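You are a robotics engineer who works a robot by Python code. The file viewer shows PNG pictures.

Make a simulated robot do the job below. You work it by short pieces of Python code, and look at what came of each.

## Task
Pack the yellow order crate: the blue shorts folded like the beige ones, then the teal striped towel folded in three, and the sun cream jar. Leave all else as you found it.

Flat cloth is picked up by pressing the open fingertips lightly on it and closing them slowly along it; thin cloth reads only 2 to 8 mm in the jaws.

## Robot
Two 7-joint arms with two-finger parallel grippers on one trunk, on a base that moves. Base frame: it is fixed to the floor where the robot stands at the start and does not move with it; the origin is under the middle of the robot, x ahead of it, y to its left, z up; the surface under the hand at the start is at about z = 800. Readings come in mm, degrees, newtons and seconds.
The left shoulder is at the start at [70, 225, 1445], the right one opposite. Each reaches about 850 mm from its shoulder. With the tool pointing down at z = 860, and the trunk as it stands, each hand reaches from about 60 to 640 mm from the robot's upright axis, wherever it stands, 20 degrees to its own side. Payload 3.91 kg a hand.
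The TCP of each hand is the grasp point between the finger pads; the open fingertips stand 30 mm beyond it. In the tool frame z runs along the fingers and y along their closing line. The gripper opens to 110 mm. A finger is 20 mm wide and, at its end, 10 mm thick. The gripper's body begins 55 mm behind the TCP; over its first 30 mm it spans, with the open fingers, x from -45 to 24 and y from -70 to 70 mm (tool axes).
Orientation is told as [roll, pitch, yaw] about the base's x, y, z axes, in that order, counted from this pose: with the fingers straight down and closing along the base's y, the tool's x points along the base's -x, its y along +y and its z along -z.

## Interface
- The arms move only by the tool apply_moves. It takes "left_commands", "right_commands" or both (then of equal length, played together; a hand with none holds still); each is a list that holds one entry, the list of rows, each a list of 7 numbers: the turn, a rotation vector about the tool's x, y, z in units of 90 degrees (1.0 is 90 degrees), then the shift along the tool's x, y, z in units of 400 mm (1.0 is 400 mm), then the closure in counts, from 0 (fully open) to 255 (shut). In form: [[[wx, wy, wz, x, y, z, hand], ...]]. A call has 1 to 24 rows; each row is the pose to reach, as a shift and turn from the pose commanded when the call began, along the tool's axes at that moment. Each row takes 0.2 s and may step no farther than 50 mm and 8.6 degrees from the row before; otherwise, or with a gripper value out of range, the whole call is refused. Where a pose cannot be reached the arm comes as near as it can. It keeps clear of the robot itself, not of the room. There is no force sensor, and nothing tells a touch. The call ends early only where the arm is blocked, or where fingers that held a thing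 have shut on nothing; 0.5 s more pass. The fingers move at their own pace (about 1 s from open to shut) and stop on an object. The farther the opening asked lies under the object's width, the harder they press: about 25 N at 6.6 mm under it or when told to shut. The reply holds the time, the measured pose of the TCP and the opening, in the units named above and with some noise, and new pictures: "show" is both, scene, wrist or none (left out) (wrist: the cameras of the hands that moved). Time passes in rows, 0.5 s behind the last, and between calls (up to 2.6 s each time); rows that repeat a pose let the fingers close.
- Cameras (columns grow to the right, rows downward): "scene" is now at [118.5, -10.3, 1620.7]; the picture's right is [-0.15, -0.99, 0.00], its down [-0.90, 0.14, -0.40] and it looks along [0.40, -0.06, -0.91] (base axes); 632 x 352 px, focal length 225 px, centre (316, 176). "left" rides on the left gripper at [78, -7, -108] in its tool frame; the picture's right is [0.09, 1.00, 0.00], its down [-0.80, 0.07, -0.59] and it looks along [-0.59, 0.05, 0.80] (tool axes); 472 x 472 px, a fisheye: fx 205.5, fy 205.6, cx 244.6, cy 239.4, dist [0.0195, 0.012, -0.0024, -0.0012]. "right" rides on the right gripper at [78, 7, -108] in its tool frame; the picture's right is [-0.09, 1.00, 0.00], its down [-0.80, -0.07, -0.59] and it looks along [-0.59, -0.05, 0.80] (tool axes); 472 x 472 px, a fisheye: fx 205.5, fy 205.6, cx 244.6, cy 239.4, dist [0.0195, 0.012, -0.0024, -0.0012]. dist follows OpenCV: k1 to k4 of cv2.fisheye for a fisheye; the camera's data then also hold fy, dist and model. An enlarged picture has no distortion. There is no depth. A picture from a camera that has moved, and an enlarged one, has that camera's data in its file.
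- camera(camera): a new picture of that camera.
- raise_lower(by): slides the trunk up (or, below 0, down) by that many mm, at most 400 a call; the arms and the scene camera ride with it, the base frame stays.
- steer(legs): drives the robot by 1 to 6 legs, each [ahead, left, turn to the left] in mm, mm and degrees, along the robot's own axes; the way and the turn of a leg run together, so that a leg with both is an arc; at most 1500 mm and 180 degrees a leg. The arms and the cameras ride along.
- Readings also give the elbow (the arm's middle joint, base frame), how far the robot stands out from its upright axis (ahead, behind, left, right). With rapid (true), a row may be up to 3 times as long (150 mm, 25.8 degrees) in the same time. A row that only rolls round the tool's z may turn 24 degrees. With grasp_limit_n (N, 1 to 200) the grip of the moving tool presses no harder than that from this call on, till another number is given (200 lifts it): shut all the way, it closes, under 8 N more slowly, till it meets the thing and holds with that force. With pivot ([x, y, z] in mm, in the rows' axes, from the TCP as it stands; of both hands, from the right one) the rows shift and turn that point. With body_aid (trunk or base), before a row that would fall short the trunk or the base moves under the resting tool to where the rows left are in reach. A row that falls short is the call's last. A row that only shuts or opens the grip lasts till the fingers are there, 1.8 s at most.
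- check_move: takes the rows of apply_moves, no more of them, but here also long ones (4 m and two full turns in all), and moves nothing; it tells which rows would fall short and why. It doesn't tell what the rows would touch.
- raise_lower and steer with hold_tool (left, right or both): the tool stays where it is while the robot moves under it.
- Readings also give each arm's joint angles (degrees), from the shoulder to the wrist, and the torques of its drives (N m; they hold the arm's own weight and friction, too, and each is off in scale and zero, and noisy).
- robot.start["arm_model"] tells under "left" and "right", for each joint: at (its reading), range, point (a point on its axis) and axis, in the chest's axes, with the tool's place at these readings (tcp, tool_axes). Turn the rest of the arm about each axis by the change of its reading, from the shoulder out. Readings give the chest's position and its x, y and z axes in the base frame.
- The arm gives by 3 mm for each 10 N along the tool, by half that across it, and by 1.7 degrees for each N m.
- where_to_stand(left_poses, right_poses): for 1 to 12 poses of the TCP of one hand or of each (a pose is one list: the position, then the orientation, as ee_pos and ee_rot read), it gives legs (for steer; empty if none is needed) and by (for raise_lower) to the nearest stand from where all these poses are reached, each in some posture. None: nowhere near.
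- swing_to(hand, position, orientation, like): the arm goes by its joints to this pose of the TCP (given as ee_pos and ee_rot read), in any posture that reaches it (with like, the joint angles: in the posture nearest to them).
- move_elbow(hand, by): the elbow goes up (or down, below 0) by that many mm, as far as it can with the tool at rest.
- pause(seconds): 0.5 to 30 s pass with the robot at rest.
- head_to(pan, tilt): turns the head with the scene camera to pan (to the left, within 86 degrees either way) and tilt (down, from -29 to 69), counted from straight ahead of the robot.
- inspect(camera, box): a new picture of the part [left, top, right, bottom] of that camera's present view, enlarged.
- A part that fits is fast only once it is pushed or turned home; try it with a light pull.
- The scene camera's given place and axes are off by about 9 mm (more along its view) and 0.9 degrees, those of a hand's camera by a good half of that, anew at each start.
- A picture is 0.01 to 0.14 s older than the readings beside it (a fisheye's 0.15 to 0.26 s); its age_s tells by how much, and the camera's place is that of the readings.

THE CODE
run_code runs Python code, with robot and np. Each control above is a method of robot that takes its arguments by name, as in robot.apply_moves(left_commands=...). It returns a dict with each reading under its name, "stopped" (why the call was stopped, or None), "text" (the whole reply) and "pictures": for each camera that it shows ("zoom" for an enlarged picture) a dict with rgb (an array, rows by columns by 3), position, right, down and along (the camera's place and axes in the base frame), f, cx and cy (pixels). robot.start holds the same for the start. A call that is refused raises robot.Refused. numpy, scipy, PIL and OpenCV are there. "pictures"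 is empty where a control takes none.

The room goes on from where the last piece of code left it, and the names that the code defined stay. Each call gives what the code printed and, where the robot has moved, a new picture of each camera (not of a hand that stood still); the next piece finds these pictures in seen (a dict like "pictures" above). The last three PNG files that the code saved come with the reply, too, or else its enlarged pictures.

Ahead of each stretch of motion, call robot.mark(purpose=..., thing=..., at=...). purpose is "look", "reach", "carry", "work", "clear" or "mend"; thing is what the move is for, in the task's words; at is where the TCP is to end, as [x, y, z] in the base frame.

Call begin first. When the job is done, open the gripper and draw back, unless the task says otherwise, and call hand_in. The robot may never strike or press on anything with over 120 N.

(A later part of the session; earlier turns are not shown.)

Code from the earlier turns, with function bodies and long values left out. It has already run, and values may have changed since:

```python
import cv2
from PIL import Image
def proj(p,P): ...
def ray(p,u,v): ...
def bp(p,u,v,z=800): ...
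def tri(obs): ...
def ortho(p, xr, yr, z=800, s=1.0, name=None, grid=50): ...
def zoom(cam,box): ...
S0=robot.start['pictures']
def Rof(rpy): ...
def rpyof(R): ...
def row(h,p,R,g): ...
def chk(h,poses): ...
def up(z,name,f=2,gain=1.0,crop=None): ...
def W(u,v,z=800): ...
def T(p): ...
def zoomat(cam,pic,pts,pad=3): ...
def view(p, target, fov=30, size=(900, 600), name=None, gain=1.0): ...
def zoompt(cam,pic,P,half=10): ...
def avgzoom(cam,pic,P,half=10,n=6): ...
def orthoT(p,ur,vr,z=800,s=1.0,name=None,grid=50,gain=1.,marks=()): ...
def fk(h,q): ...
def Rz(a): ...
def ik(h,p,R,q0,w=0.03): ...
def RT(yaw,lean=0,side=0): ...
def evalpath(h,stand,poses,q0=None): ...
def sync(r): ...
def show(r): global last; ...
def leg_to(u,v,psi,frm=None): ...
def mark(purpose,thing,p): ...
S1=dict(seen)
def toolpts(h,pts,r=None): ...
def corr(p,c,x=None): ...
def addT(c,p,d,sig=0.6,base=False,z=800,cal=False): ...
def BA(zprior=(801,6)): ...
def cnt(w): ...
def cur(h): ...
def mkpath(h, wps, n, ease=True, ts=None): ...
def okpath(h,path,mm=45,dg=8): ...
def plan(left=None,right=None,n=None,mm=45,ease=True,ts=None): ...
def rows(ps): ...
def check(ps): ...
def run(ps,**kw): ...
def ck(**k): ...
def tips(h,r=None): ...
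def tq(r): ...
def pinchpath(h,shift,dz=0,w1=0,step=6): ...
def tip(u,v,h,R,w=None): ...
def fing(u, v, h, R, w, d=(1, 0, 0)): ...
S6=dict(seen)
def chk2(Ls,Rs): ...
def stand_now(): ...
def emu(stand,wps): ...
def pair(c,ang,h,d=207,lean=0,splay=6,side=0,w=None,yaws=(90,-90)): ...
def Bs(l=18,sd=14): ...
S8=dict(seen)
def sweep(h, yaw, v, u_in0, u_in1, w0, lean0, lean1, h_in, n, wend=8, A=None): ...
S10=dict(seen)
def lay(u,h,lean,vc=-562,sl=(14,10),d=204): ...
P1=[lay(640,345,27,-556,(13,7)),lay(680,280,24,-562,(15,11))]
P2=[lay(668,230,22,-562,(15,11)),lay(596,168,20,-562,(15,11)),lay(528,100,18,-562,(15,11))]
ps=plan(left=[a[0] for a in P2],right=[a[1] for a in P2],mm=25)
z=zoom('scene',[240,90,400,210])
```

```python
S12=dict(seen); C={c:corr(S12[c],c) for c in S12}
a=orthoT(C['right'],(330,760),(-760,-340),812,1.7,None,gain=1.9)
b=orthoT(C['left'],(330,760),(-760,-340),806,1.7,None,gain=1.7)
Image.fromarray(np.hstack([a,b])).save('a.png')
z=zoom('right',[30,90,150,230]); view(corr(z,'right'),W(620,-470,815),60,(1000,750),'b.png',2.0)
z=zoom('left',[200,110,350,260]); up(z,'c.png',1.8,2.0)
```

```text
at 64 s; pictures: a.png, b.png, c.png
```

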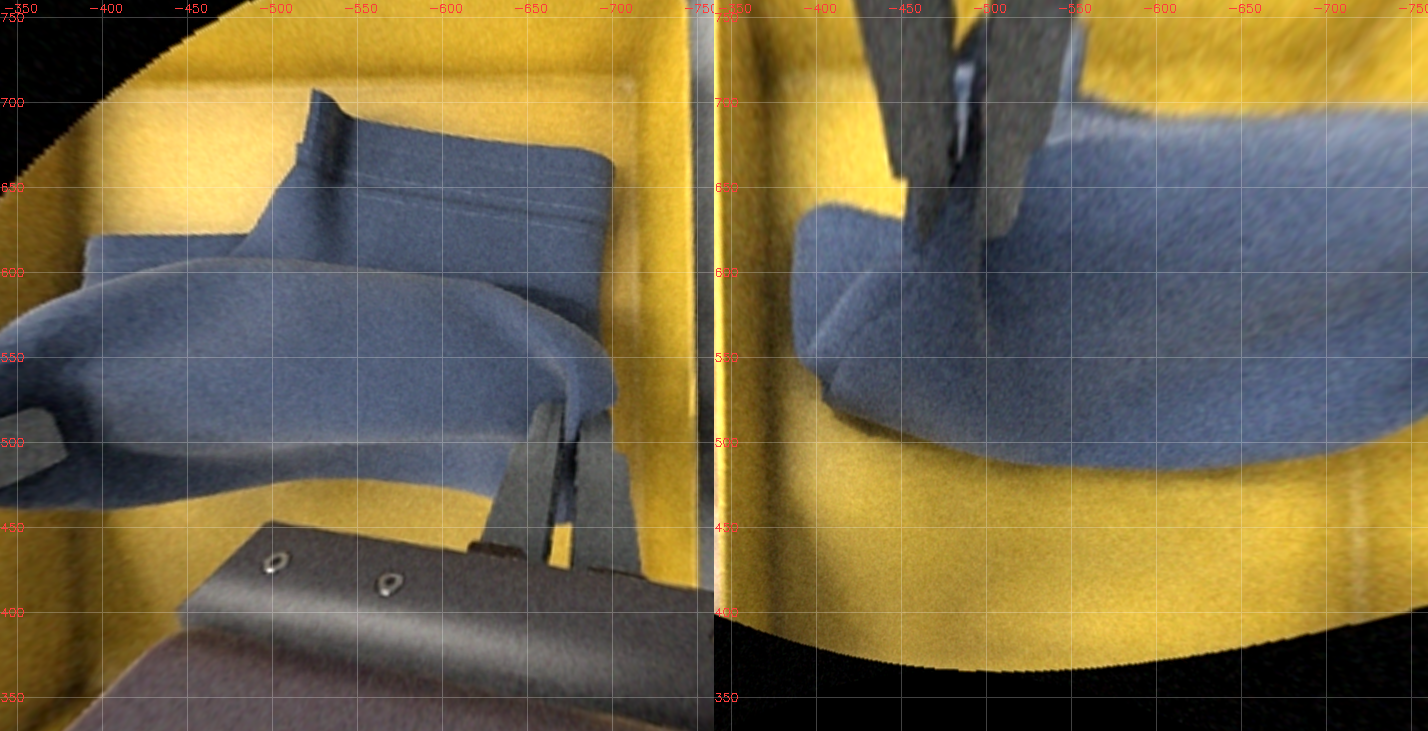

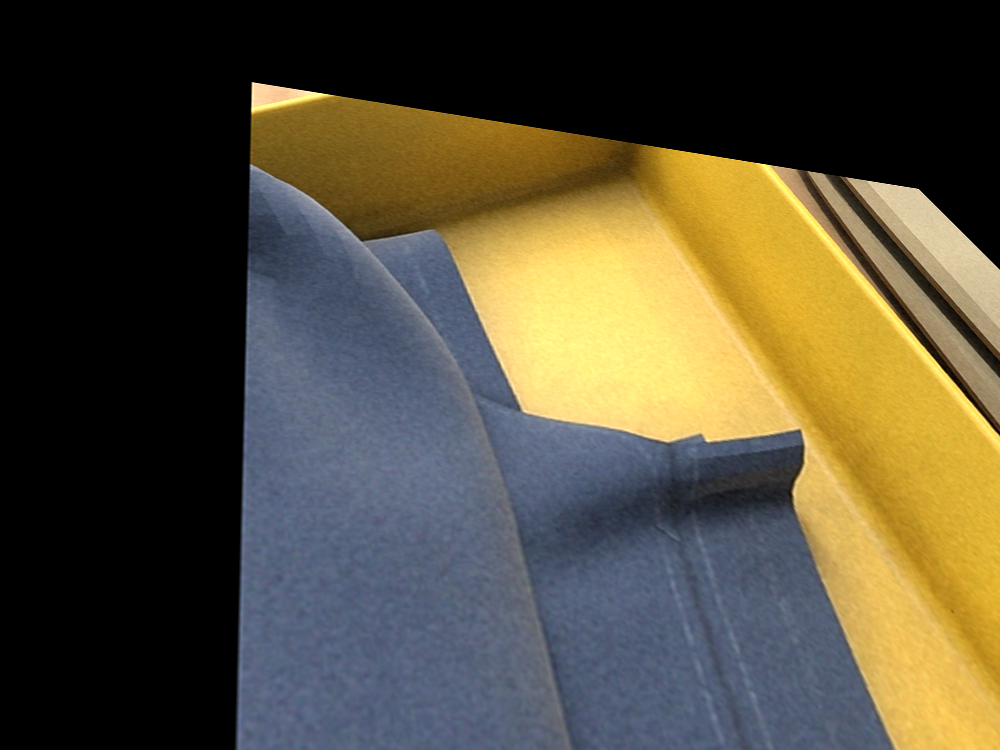

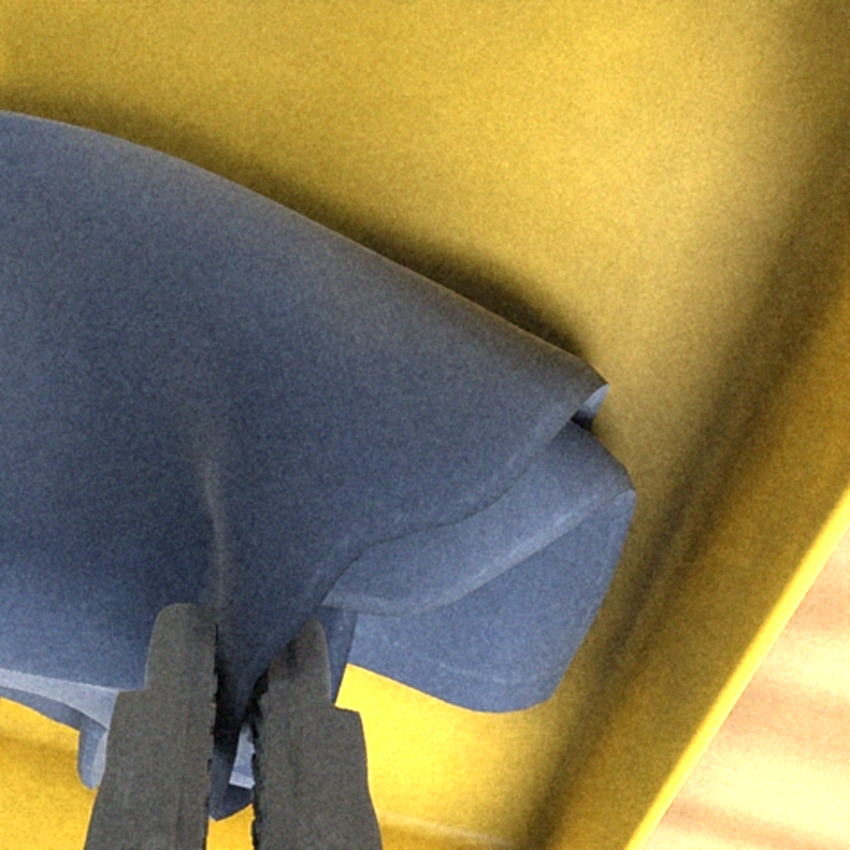

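```python
P3=[lay(478,68,18,-562,(13,11)),lay(428,26,17,-562,(10,10))]
ps=plan(left=[a[0] for a in P3],right=[a[1] for a in P3],mm=22)
if check(ps):
    r=run(ps)
```

```text
check: 8 rows; every row is in reach
left uvz [ 419.6 -453.9  856.4] err [0.3 0.9 0.1] rpy [-10.1 -17.   -0.2] w 7.2 q [5.7, 8.8, -70.9, 80.6, 19.2, -62.6, 71.7] el [ 326.  -82. 1148.]
right uvz [ 419.2 -658.5  856.3] err [-0.2  0.3  0. ] rpy [ 10.1  17.  180. ] w 5.1 q [-19.1, -9.1, 8.5, 93.7, 9.4, -53.1, 141.2] el [  72. -451. 1158.]
stand [ 141.  -283.8] -19.6 chest z 1444.8 t 66.2
at 66 s; pictures: scene, right, left
```

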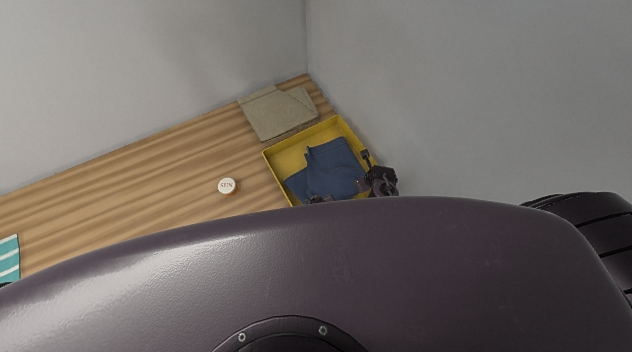

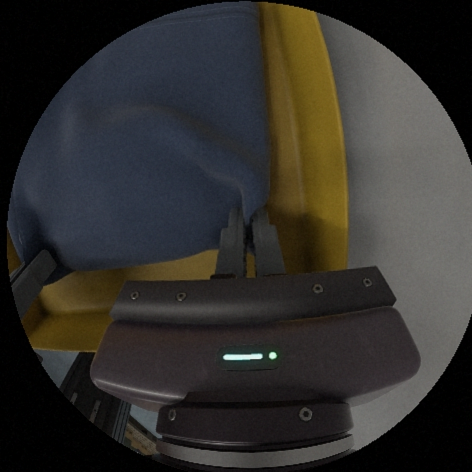

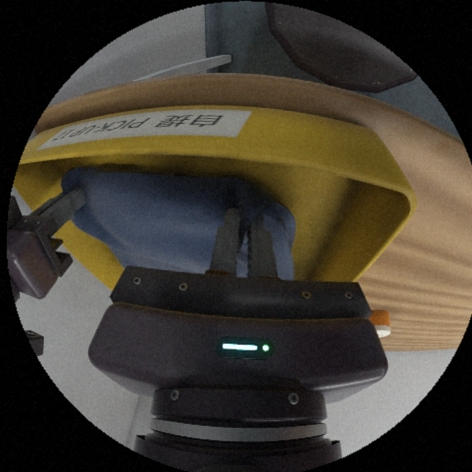

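```python
S13=dict(seen); C={c:corr(S13[c],c) for c in S13}
z=zoom('scene',[255,110,405,210]); up(z,'a.png',2,1.7)
orthoT(corr(z,'scene'),(330,760),(-760,-340),815,1.8,'b.png',gain=1.6)
z=zoom('left',[60,150,320,290]); up(z,'c.png',2,2.0)
```

```text
at 66 s; pictures: a.png, b.png, c.png
```

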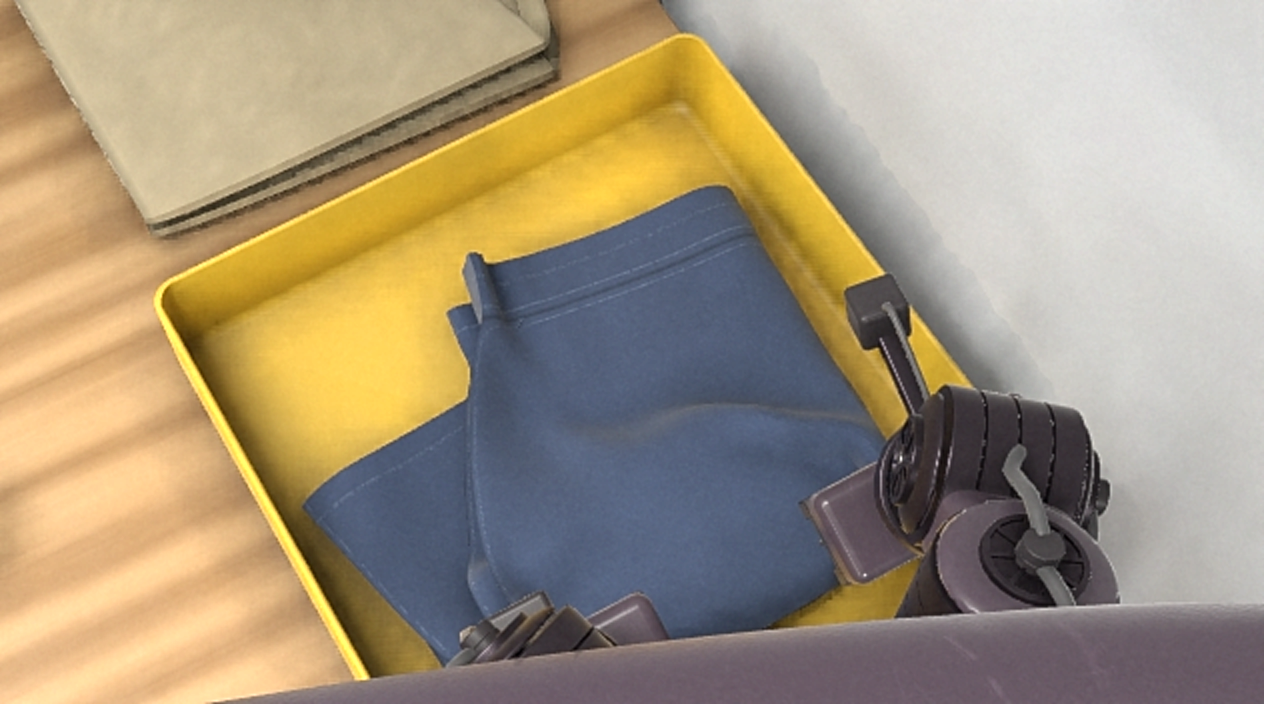

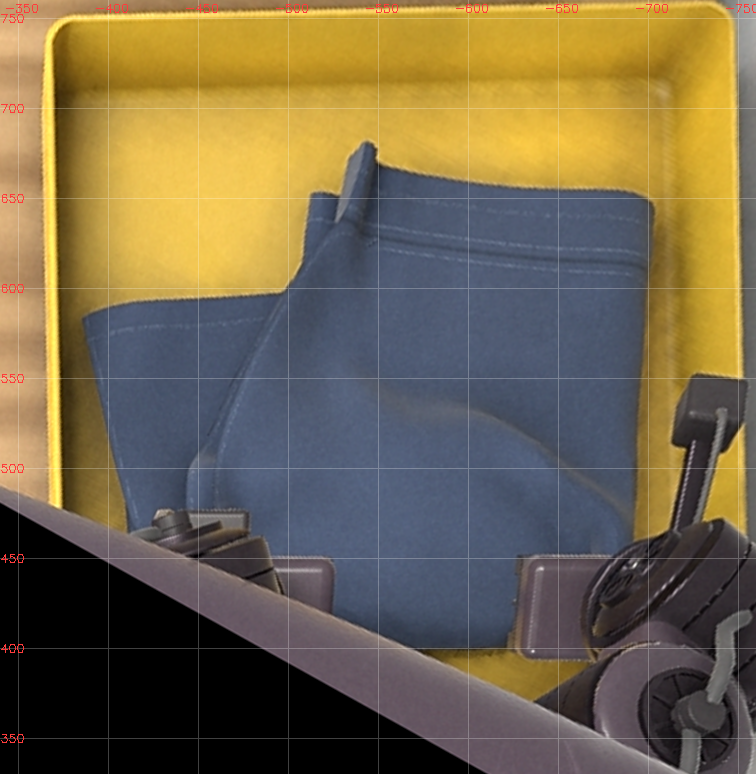

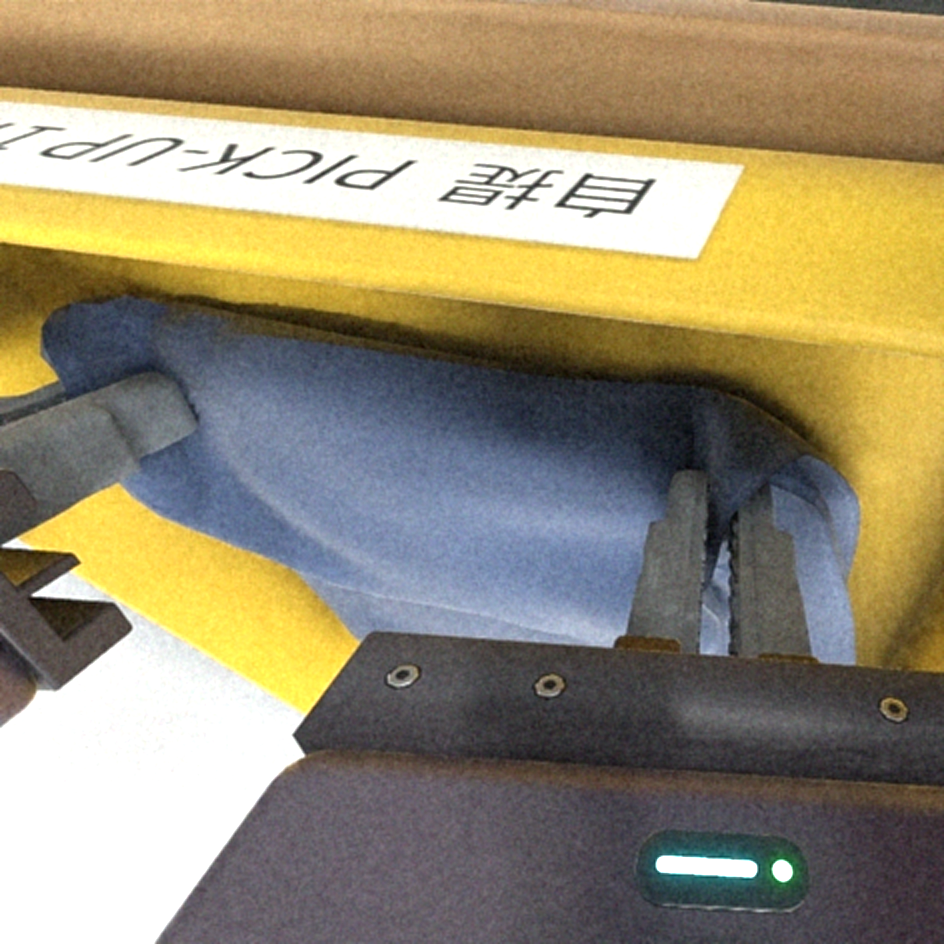

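```python
RL=cur('left')[1]; RR=cur('right')[1]
Lw=[fing(428,-463,26,RL,22,(0,-1,0)),fing(428,-463,26,RL,44,(0,-1,0)),fing(428,-461,28,RL,48,(0,-1,0)),fing(424,-452,48,RL,48,(0,-1,0)),fing(425,-440,100,RL,48,(0,-1,0)),fing(440,-410,150,RL,48,(0,-1,0))]
Rw=[fing(428,-661,26,RR,18,(0,1,0)),fing(428,-661,26,RR,32,(0,1,0)),fing(428,-661,28,RR,34,(0,1,0)),fing(424,-661,48,RR,34,(0,1,0)),fing(425,-655,100,RR,34,(0,1,0)),fing(440,-635,150,RR,34,(0,1,0))]
ps=plan(left=Lw,right=Rw,n=12,ease=False)
if check(ps):
    mark('clear','blue shorts',tuple(Rw[-1][0]))
    r=run(ps)
    z=zoom('scene',[255,110,405,210]); up(z,'a.png',2,1.7)
```

```text
check: 12 rows; every row is in reach
left uvz [ 432.3 -380.7  976.3] err [-0.3  0.5  0. ] rpy [-10.3 -17.1   0.1] w 48.3 q [3.9, 27.1, -69.2, 114.0, 22.6, -78.8, 67.9] el [ 347.    9. 1170.]
right uvz [ 430.2 -646.1  983.1] err [-0.3  0.5  0. ] rpy [   9.8   16.8 -180. ] w 34.8 q [-22.3, 0.4, -3.8, 116.2, 22.0, -73.8, 143.1] el [  40. -487. 1160.]
stand [ 140.9 -283.8] -19.6 chest z 1444.5 t 69.3
at 69 s; pictures: scene, right, left, a.png
```

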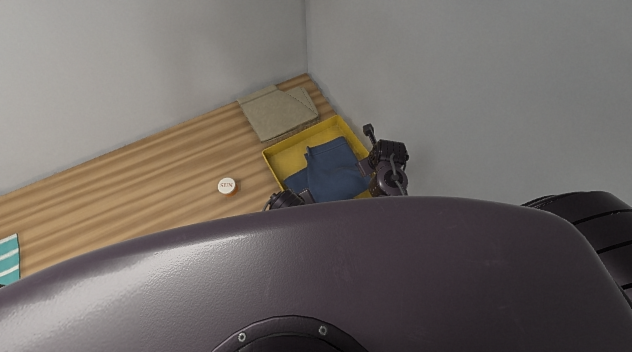

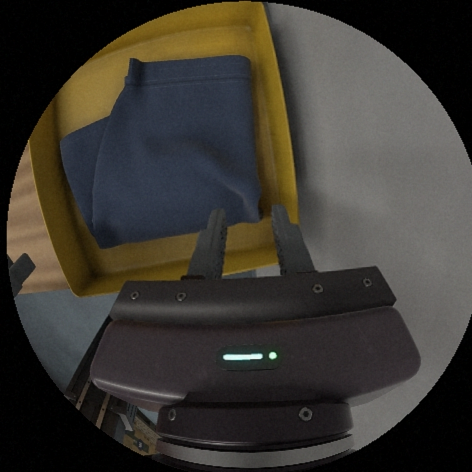

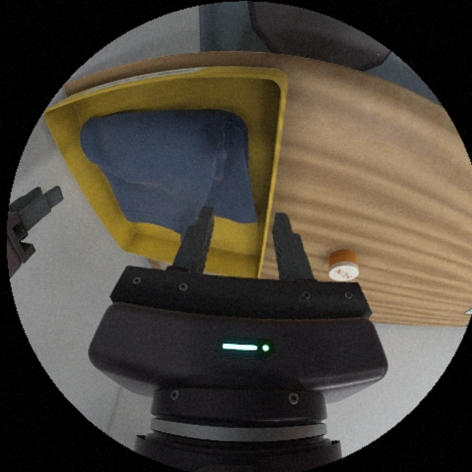

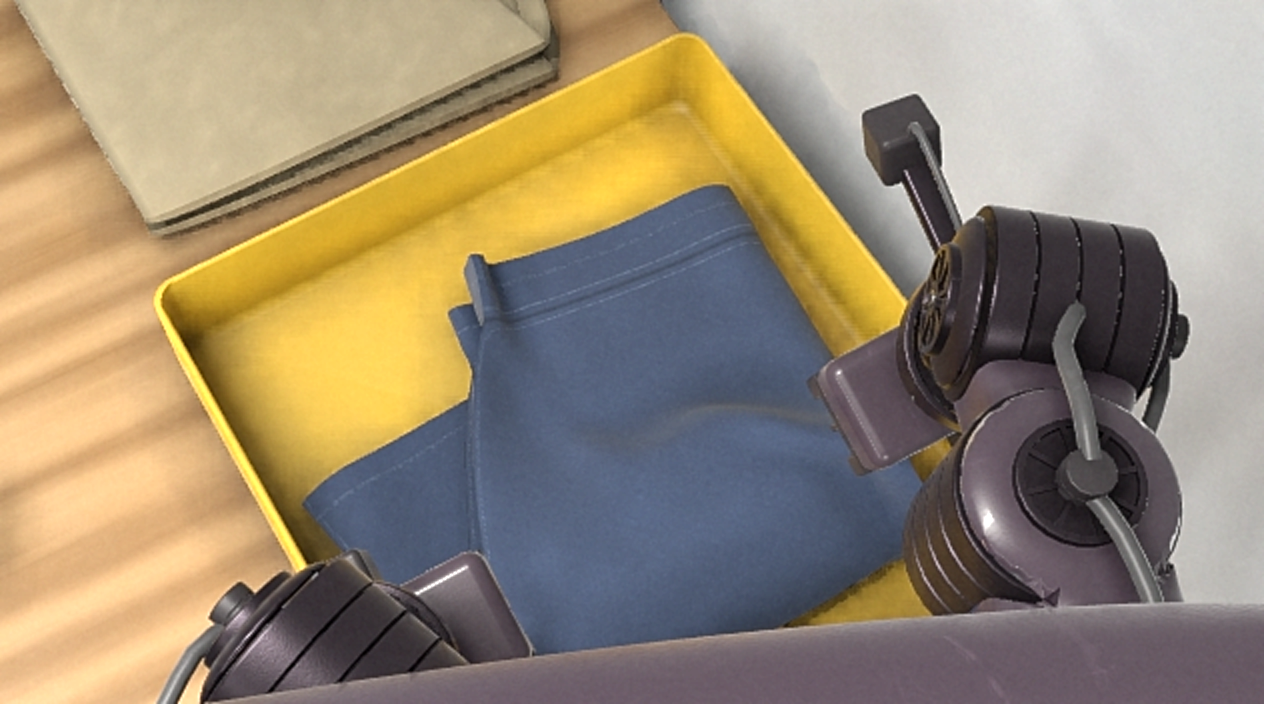

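```python
S14=dict(seen); C={c:corr(S14[c],c) for c in S14}
a=orthoT(C['right'],(330,740),(-740,-350),815,1.8,None,gain=2.0)
b=orthoT(C['left'],(330,740),(-740,-350),815,1.8,None,gain=1.8)
Image.fromarray(np.hstack([a,b])).save('a.png')
z=avgzoom('left',S14['left'],W(450,-450,820),50,2); zl=corr(z,'left'); vl=view(zl,W(450,-450,820),45,(1000,750),'b.png',2.0)
z=avgzoom('right',S14['right'],W(500,-530,820),95,2); zr=corr(z,'right'); vr=view(zr,W(510,-530,820),70,(1000,750),'c.png',2.2)
```

```text
at 69 s; pictures: a.png, b.png, c.png
```

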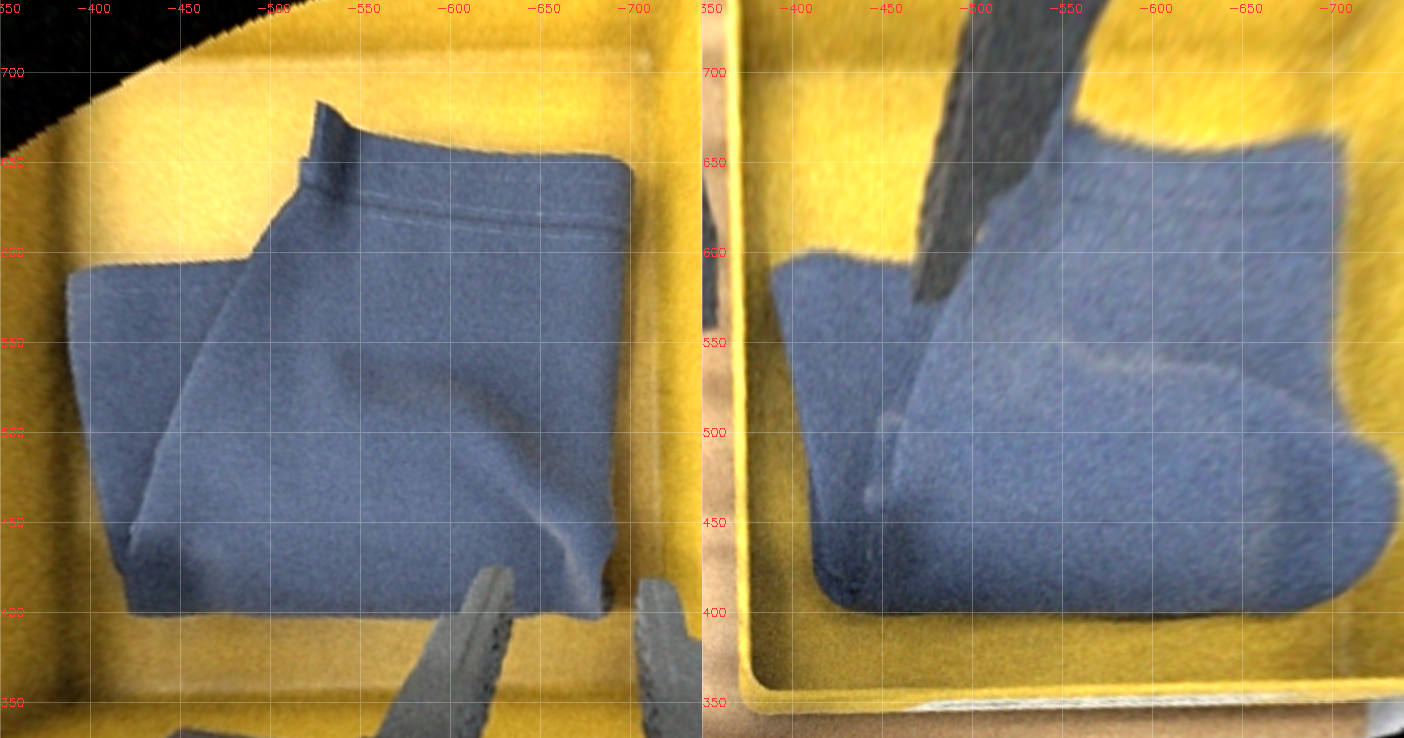

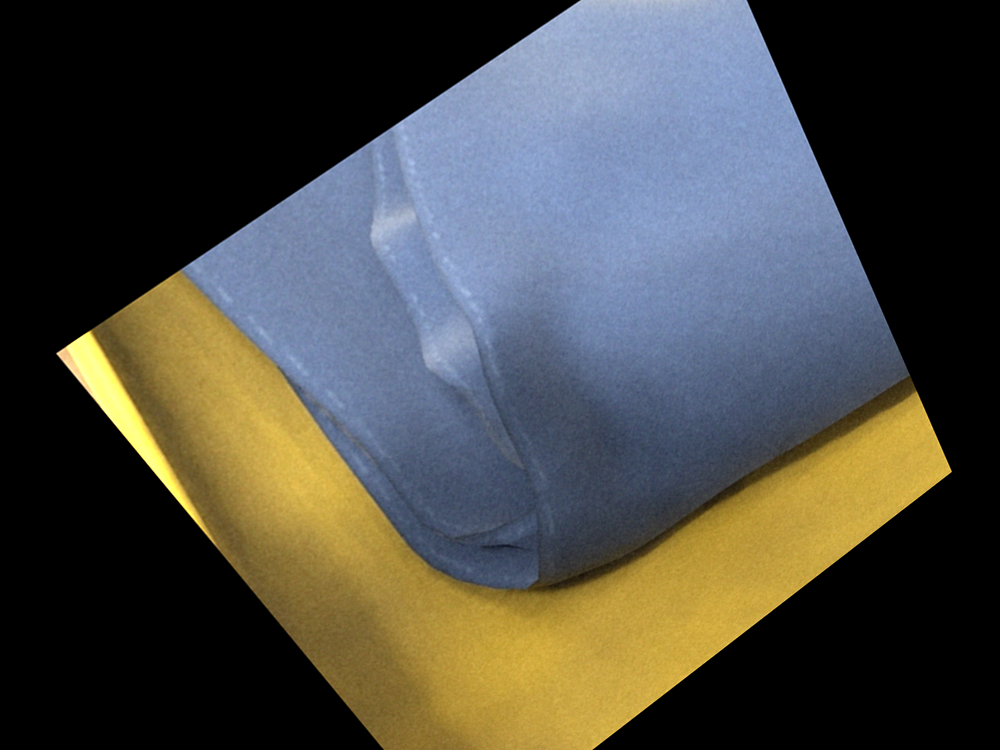

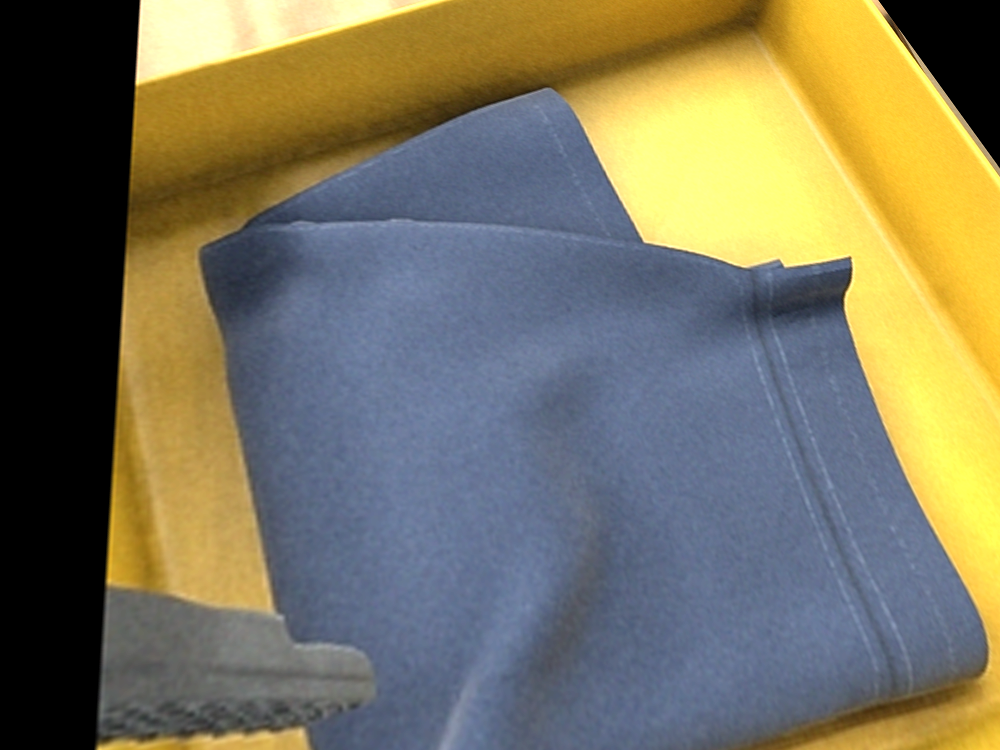

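```python
def crop(p,box,f,gain=1.6):
    im=cv2.resize(p['rgb'][box[1]:box[3],box[0]:box[2]],None,fx=f,fy=f,interpolation=cv2.INTER_CUBIC)
    return np.clip(im*float(gain),0,255).astype(np.uint8)
Image.fromarray(crop(S8['scene'],(160,90,280,210),7,1.9)).save('a.png')
Image.fromarray(crop(S6['scene'],(80,160,220,240),7,1.9)).save('b.png')
orthoT(corr(S10['right'],'right'),(320,920),(480,830),803,1.6,'c.png',gain=1.3);
```

```text
at 69 s; pictures: a.png, b.png, c.png
```

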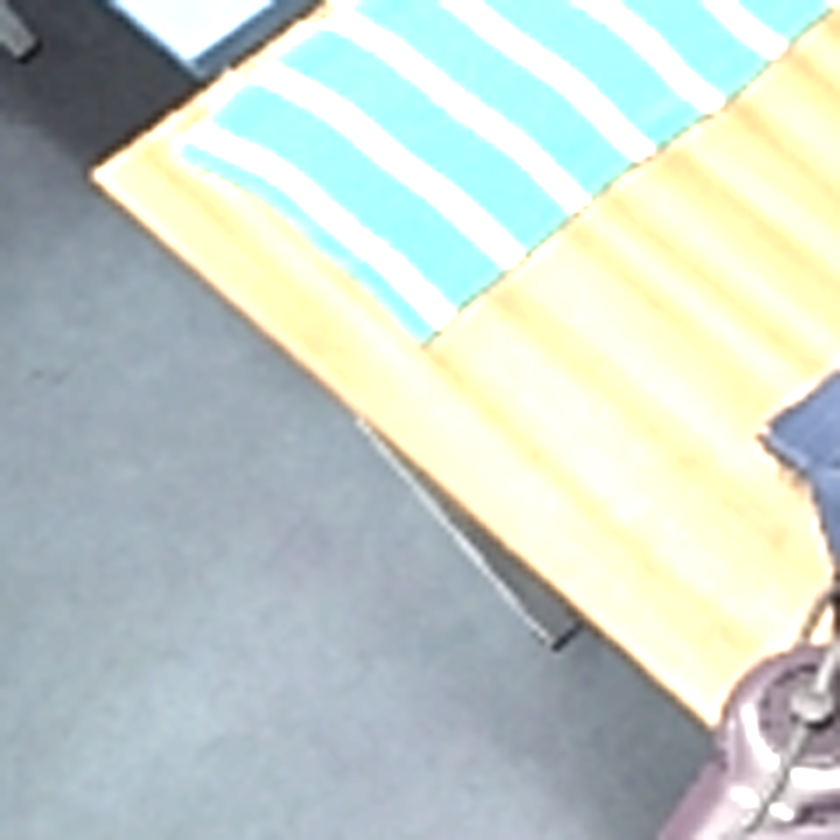

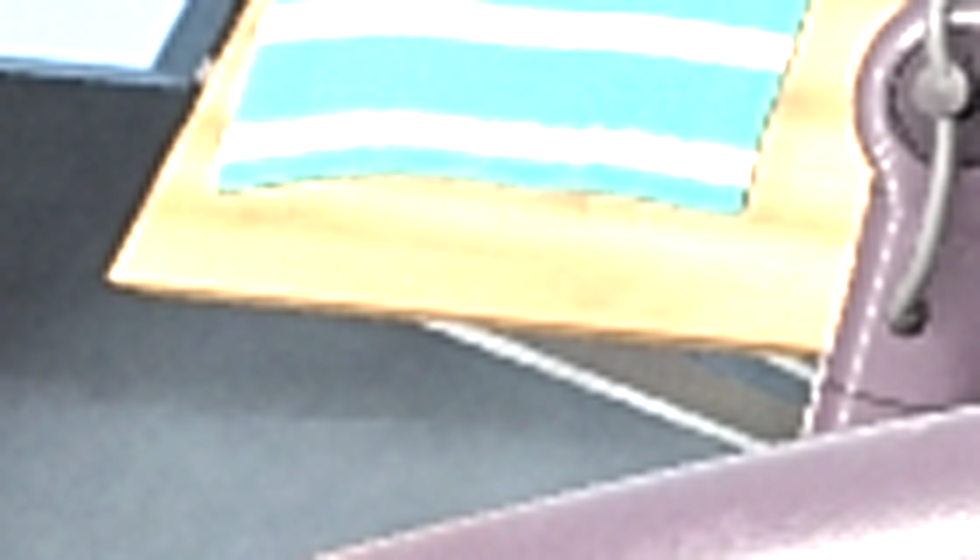

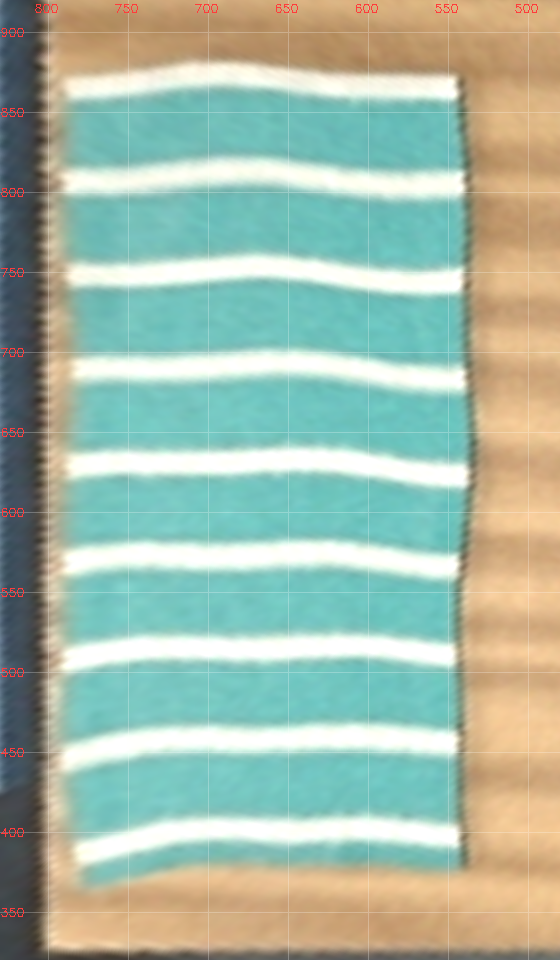

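```python
c=corr(S8['scene'],'scene')
print('foot',np.round(T(bp(c,160+560/7-0.5,90+650/7-0.5,0))),np.round(T(bp(c,160+580/7-0.5,90+628/7-0.5,0))))
print('blue table foot',np.round(T(bp(c,160+30/7,90+55/7,0))))
orthoT(c,(-500,700),(200,1500),0,0.7,'a.png',grid=100,gain=1.5);
```

```text
foot [357. 751.   0.] [389. 754.   0.]
blue table foot [ 469. 1907.    0.]
at 69 s; pictures: a.png
```

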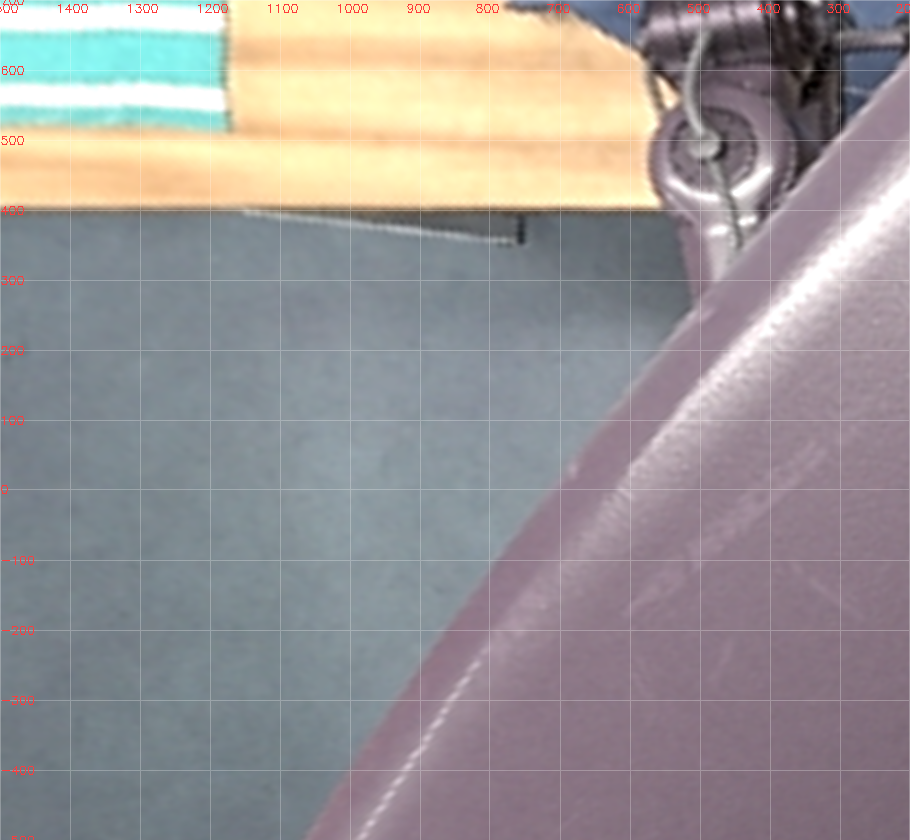

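```python
VL,VR=757,562
def tw(u,h,lean,w=None,dl=0): return (tip(u+dl,VL,h,RT(-90,lean),w),tip(u,VR,h,RT(-90,lean),w))
F1=[tw(393,50,5),tw(393,0,5),tw(385,90,5),tw(345,175,8),tw(420,130,-3),tw(500,12,-18),tw(520,60,-10),tw(702,150,-5)]
F2=[tw(702,0,-5),tw(660,70,5),tw(565,105,15),tw(470,70,18),tw(425,20,20),tw(400,50,10),tw(398,2,10),tw(400,110,10)]
for st in [(110,560,8),(90,600,5),(130,520,15)]:
    print(st)
    s1=st+(1445,); s2=st+(1335,)
    chk2(emu(s1,[a[0] for a in F1])+emu(s2,[a[0] for a in F2]),emu(s1,[a[1] for a in F1])+emu(s2,[a[1] for a in F2]))
```

```text
(110, 560, 8)
right hand would fall short: row 6 (row 6: the arm would meet the robot's body; short by 12.0 mm and 1.0 degrees; the last pose is in reach with the trunk moved by -150.0 mm; with body_aid the robot looks for a place from which the rows are in reach)
(90, 600, 5)
every row is in reach
(130, 520, 15)
right hand would fall short: row 6 (row 6: the arm would meet the robot's body; short by 34.0 mm and 3.0 degrees; the last pose is in reach with the trunk moved by -200.0 mm; with body_aid the robot looks for a place from which the rows are in reach)
at 69 s; pictures: scene
```

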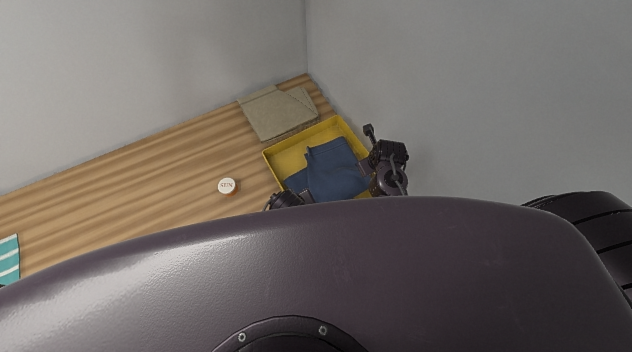

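```python
mark('reach','teal striped towel',(393,VR,832))
L=leg_to(88,598,5); print(L)
r=robot.steer(legs=[L]); sync(r); show(r)
```

```text
[-165.8, 874.6, 24.6]
left uvz [394.6 626.4 976.3] err [0. 0. 0.] rpy [-10.  -17.1  24.7] w 48.3 q [4.0, 27.1, -69.2, 114.0, 22.6, -79.0, 67.9] el [ 156.  945. 1170.]
right uvz [503.6 383.8 983.2] err [0. 0. 0.] rpy [   9.8   16.9 -155.4] w 34.8 q [-22.3, 0.4, -3.8, 116.2, 21.9, -73.9, 143.1] el [  84.  366. 1160.]
stand [ 93.  592.1] 4.9 chest z 1444.5 t 74.4
at 74 s; pictures: scene, right, left
```

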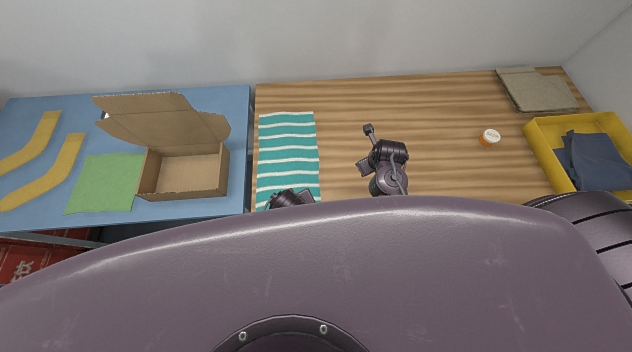

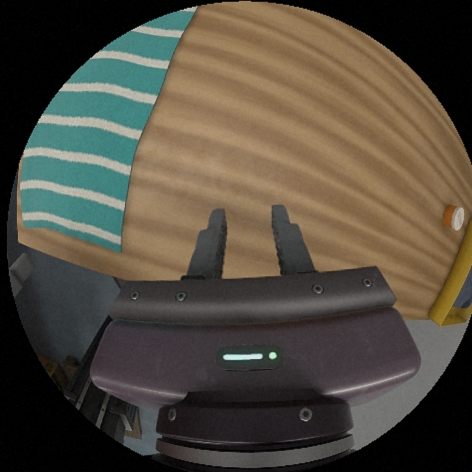

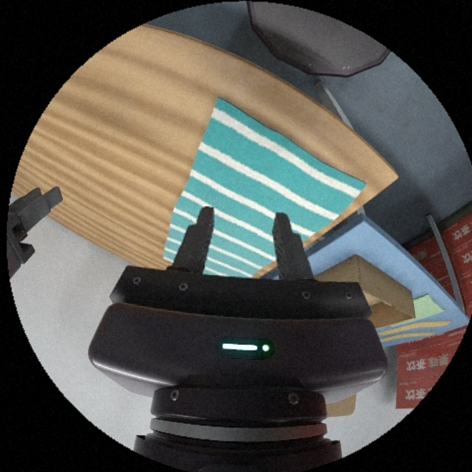

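```python
S15=dict(seen); C={c:corr(S15[c],c) for c in S15}
a=orthoT(C['left'],(310,620),(490,860),803,1.8,None,gain=1.2)
b=orthoT(C['right'],(310,620),(490,860),803,1.8,None,gain=1.3)
Image.fromarray(np.hstack([a,b])).save('a.png')
orthoT(C['scene'],(420,1100),(480,1300),803,1.2,'b.png',gain=1.2)
z=zoom('left',[200,85,380,215]); view(corr(z,'left'),W(380,655,803),65,(1100,600),'c.png',1.3);
```

```text
at 74 s; pictures: a.png, b.png, c.png
```

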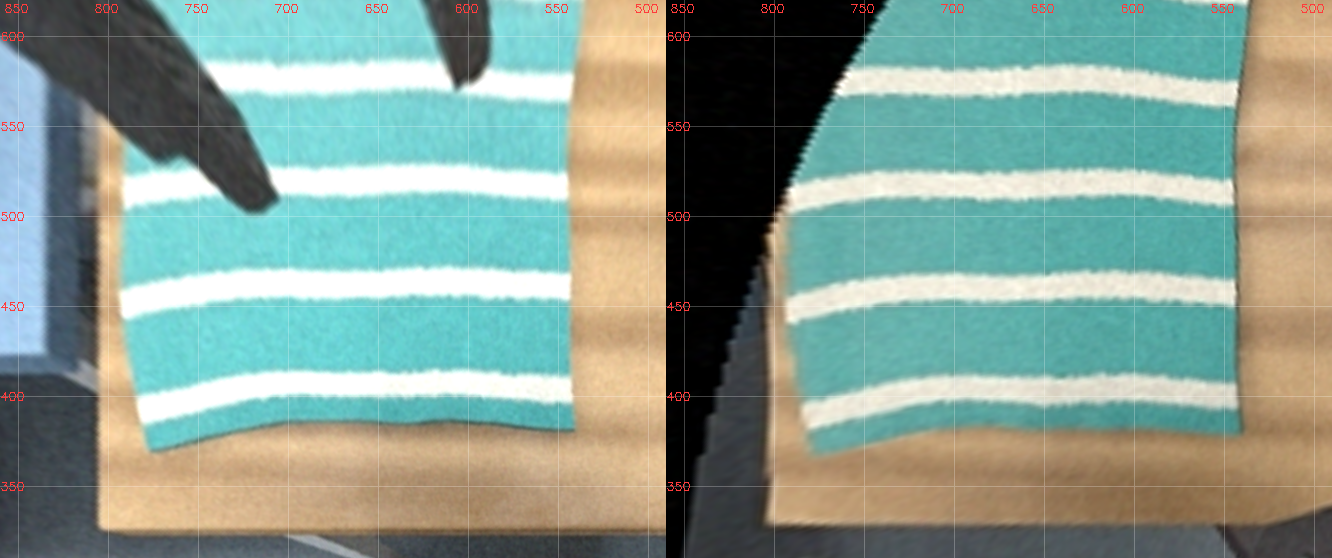

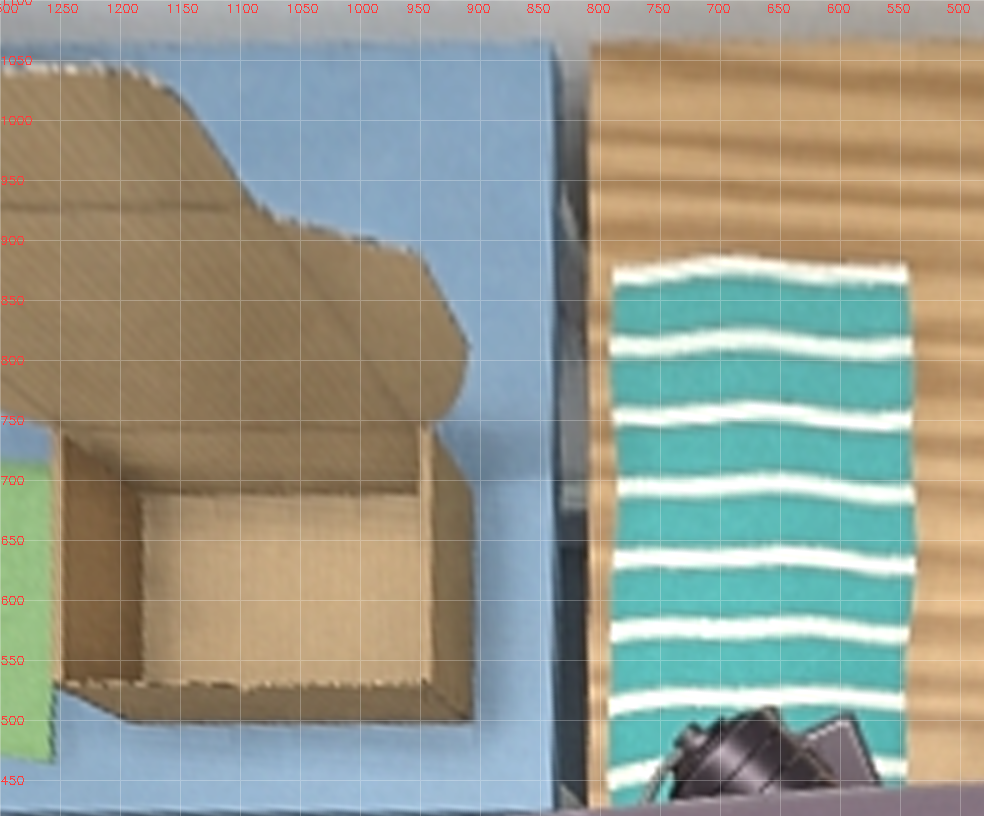

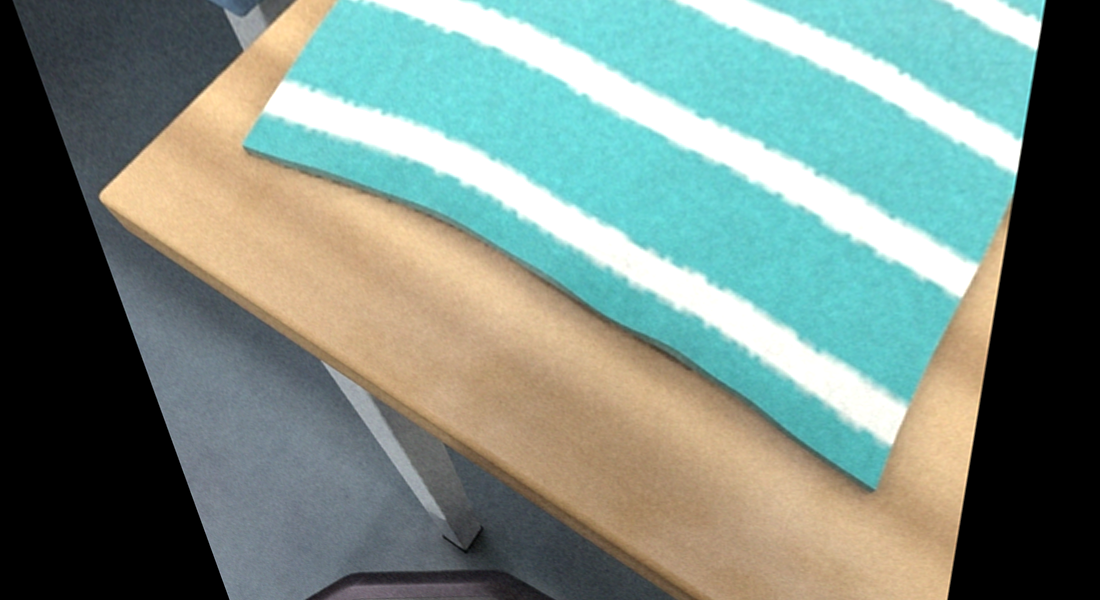

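```python
Image.fromarray(np.hstack([crop(S15['scene'],(130,80,270,210),5,1.3),crop(S8['scene'],(125,0,265,130),5,1.3)])).save('a.png')
Image.fromarray(np.hstack([crop(S0['scene'],(40,10,180,140),5,1.3),crop(S1['scene'],(0,100,140,230),5,1.3)])).save('b.png')
```

```text
at 74 s; pictures: a.png, b.png
```

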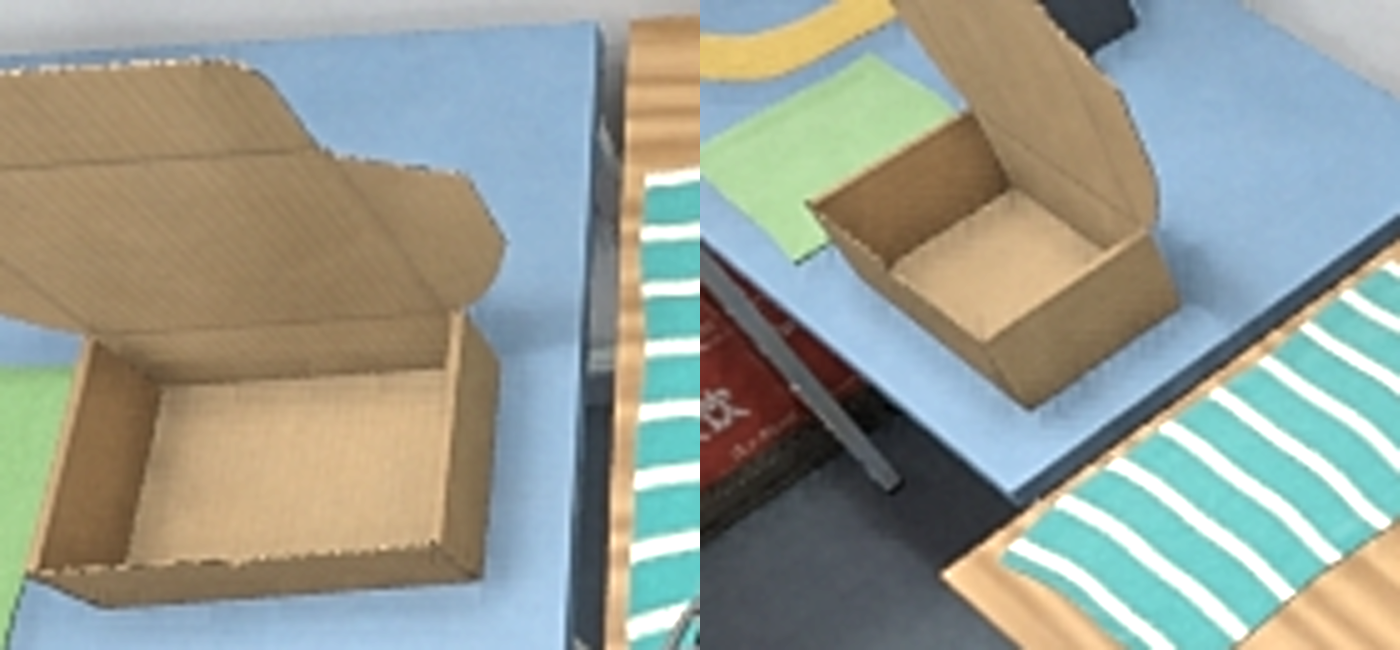

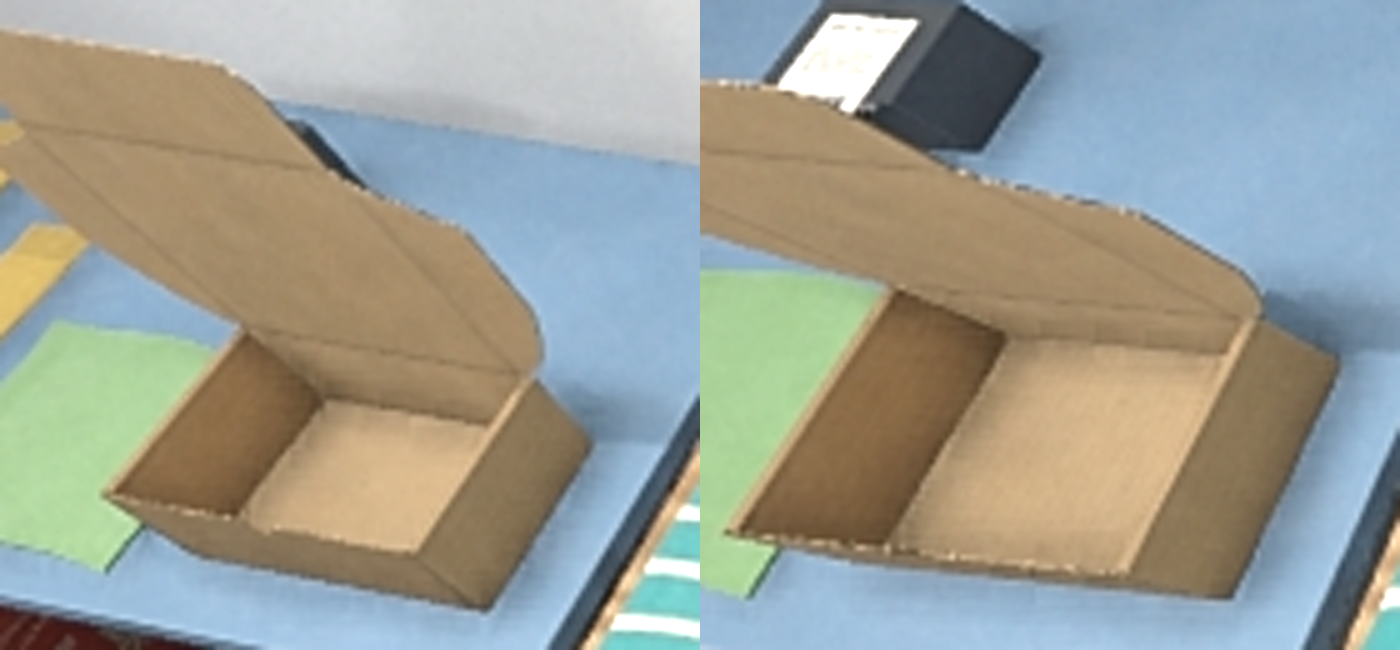

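```python
cams=[(corr(S15['scene'],'scene'),130,80,0),(corr(S8['scene'],'scene'),125,0,700),(corr(S0['scene'],'scene'),40,10,0),(corr(S1['scene'],'scene'),0,100,700)]
def tri4(pts):
    ob=[(c,x0+(p[0]-o)/5-0.5,y0+p[1]/5-0.5) for (c,x0,y0,o),p in zip(cams,pts) if p]
    X,e=tri(ob); return np.round(T(X)),np.round(np.abs(e).max(),1)
print('flap top',tri4([(467,176),(1120,92),(465,232),(1143,213)]))
print('flap low',tri4([(506,242),(1158,190),(535,325),(1245,275)]))
print('rim near right',tri4([(440,542),(985,345),(418,553),(1130,572)]))
print('bottom near right',tri4([(483,580),(1033,408),(490,610),(1232,598)]))
```

```text
flap top (array([ 695.,  850., 1031.]), np.float64(0.5))
flap low (array([694., 852., 950.]), np.float64(1.9))
rim near right (array([503., 911., 873.]), np.float64(0.5))
bottom near right (array([504., 909., 794.]), np.float64(0.7))
at 74 s; pictures: none, as the robot has not moved
```

```python
VL,VR=755,563
Lw=[tip(400,690,110,RT(-30,10),42),tip(390,745,60,RT(-78,5),39),tip(387,VL,30,RT(-90,4.5),38)]
Rw=[tip(465,460,115,RT(-125,10),36),tip(410,545,62,RT(-97,5),38),tip(396,VR,30,RT(-90,4.5),38)]
ps=plan(left=Lw,right=Rw,ts=[0.45,0.85,1.0],ease=False)
if check(ps):
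    mark('reach','teal striped towel',(396,VR,830))
    r=run(ps)
    S16=dict(seen)
```

```text
check: 16 rows; every row is in reach
left uvz [385.4 755.  861.3] err [ 0.8 -0.  -0.6] rpy [  4.5  -0.1 -90. ] w 39.3 q [-4.7, 29.7, -38.2, 96.6, -41.0, -63.8, -12.3] el [ 121.  960. 1178.]
right uvz [393.5 564.1 861.6] err [-0.1  1.1 -0.3] rpy [  4.3   0.  -89.8] w 37.8 q [-12.6, 12.5, -40.4, 94.4, 7.2, -73.7, 129.8] el [ 133.  319. 1153.]
stand [ 92.9 592.3] 4.9 chest z 1444.7 t 78.6
at 79 s; pictures: scene, right, left
```

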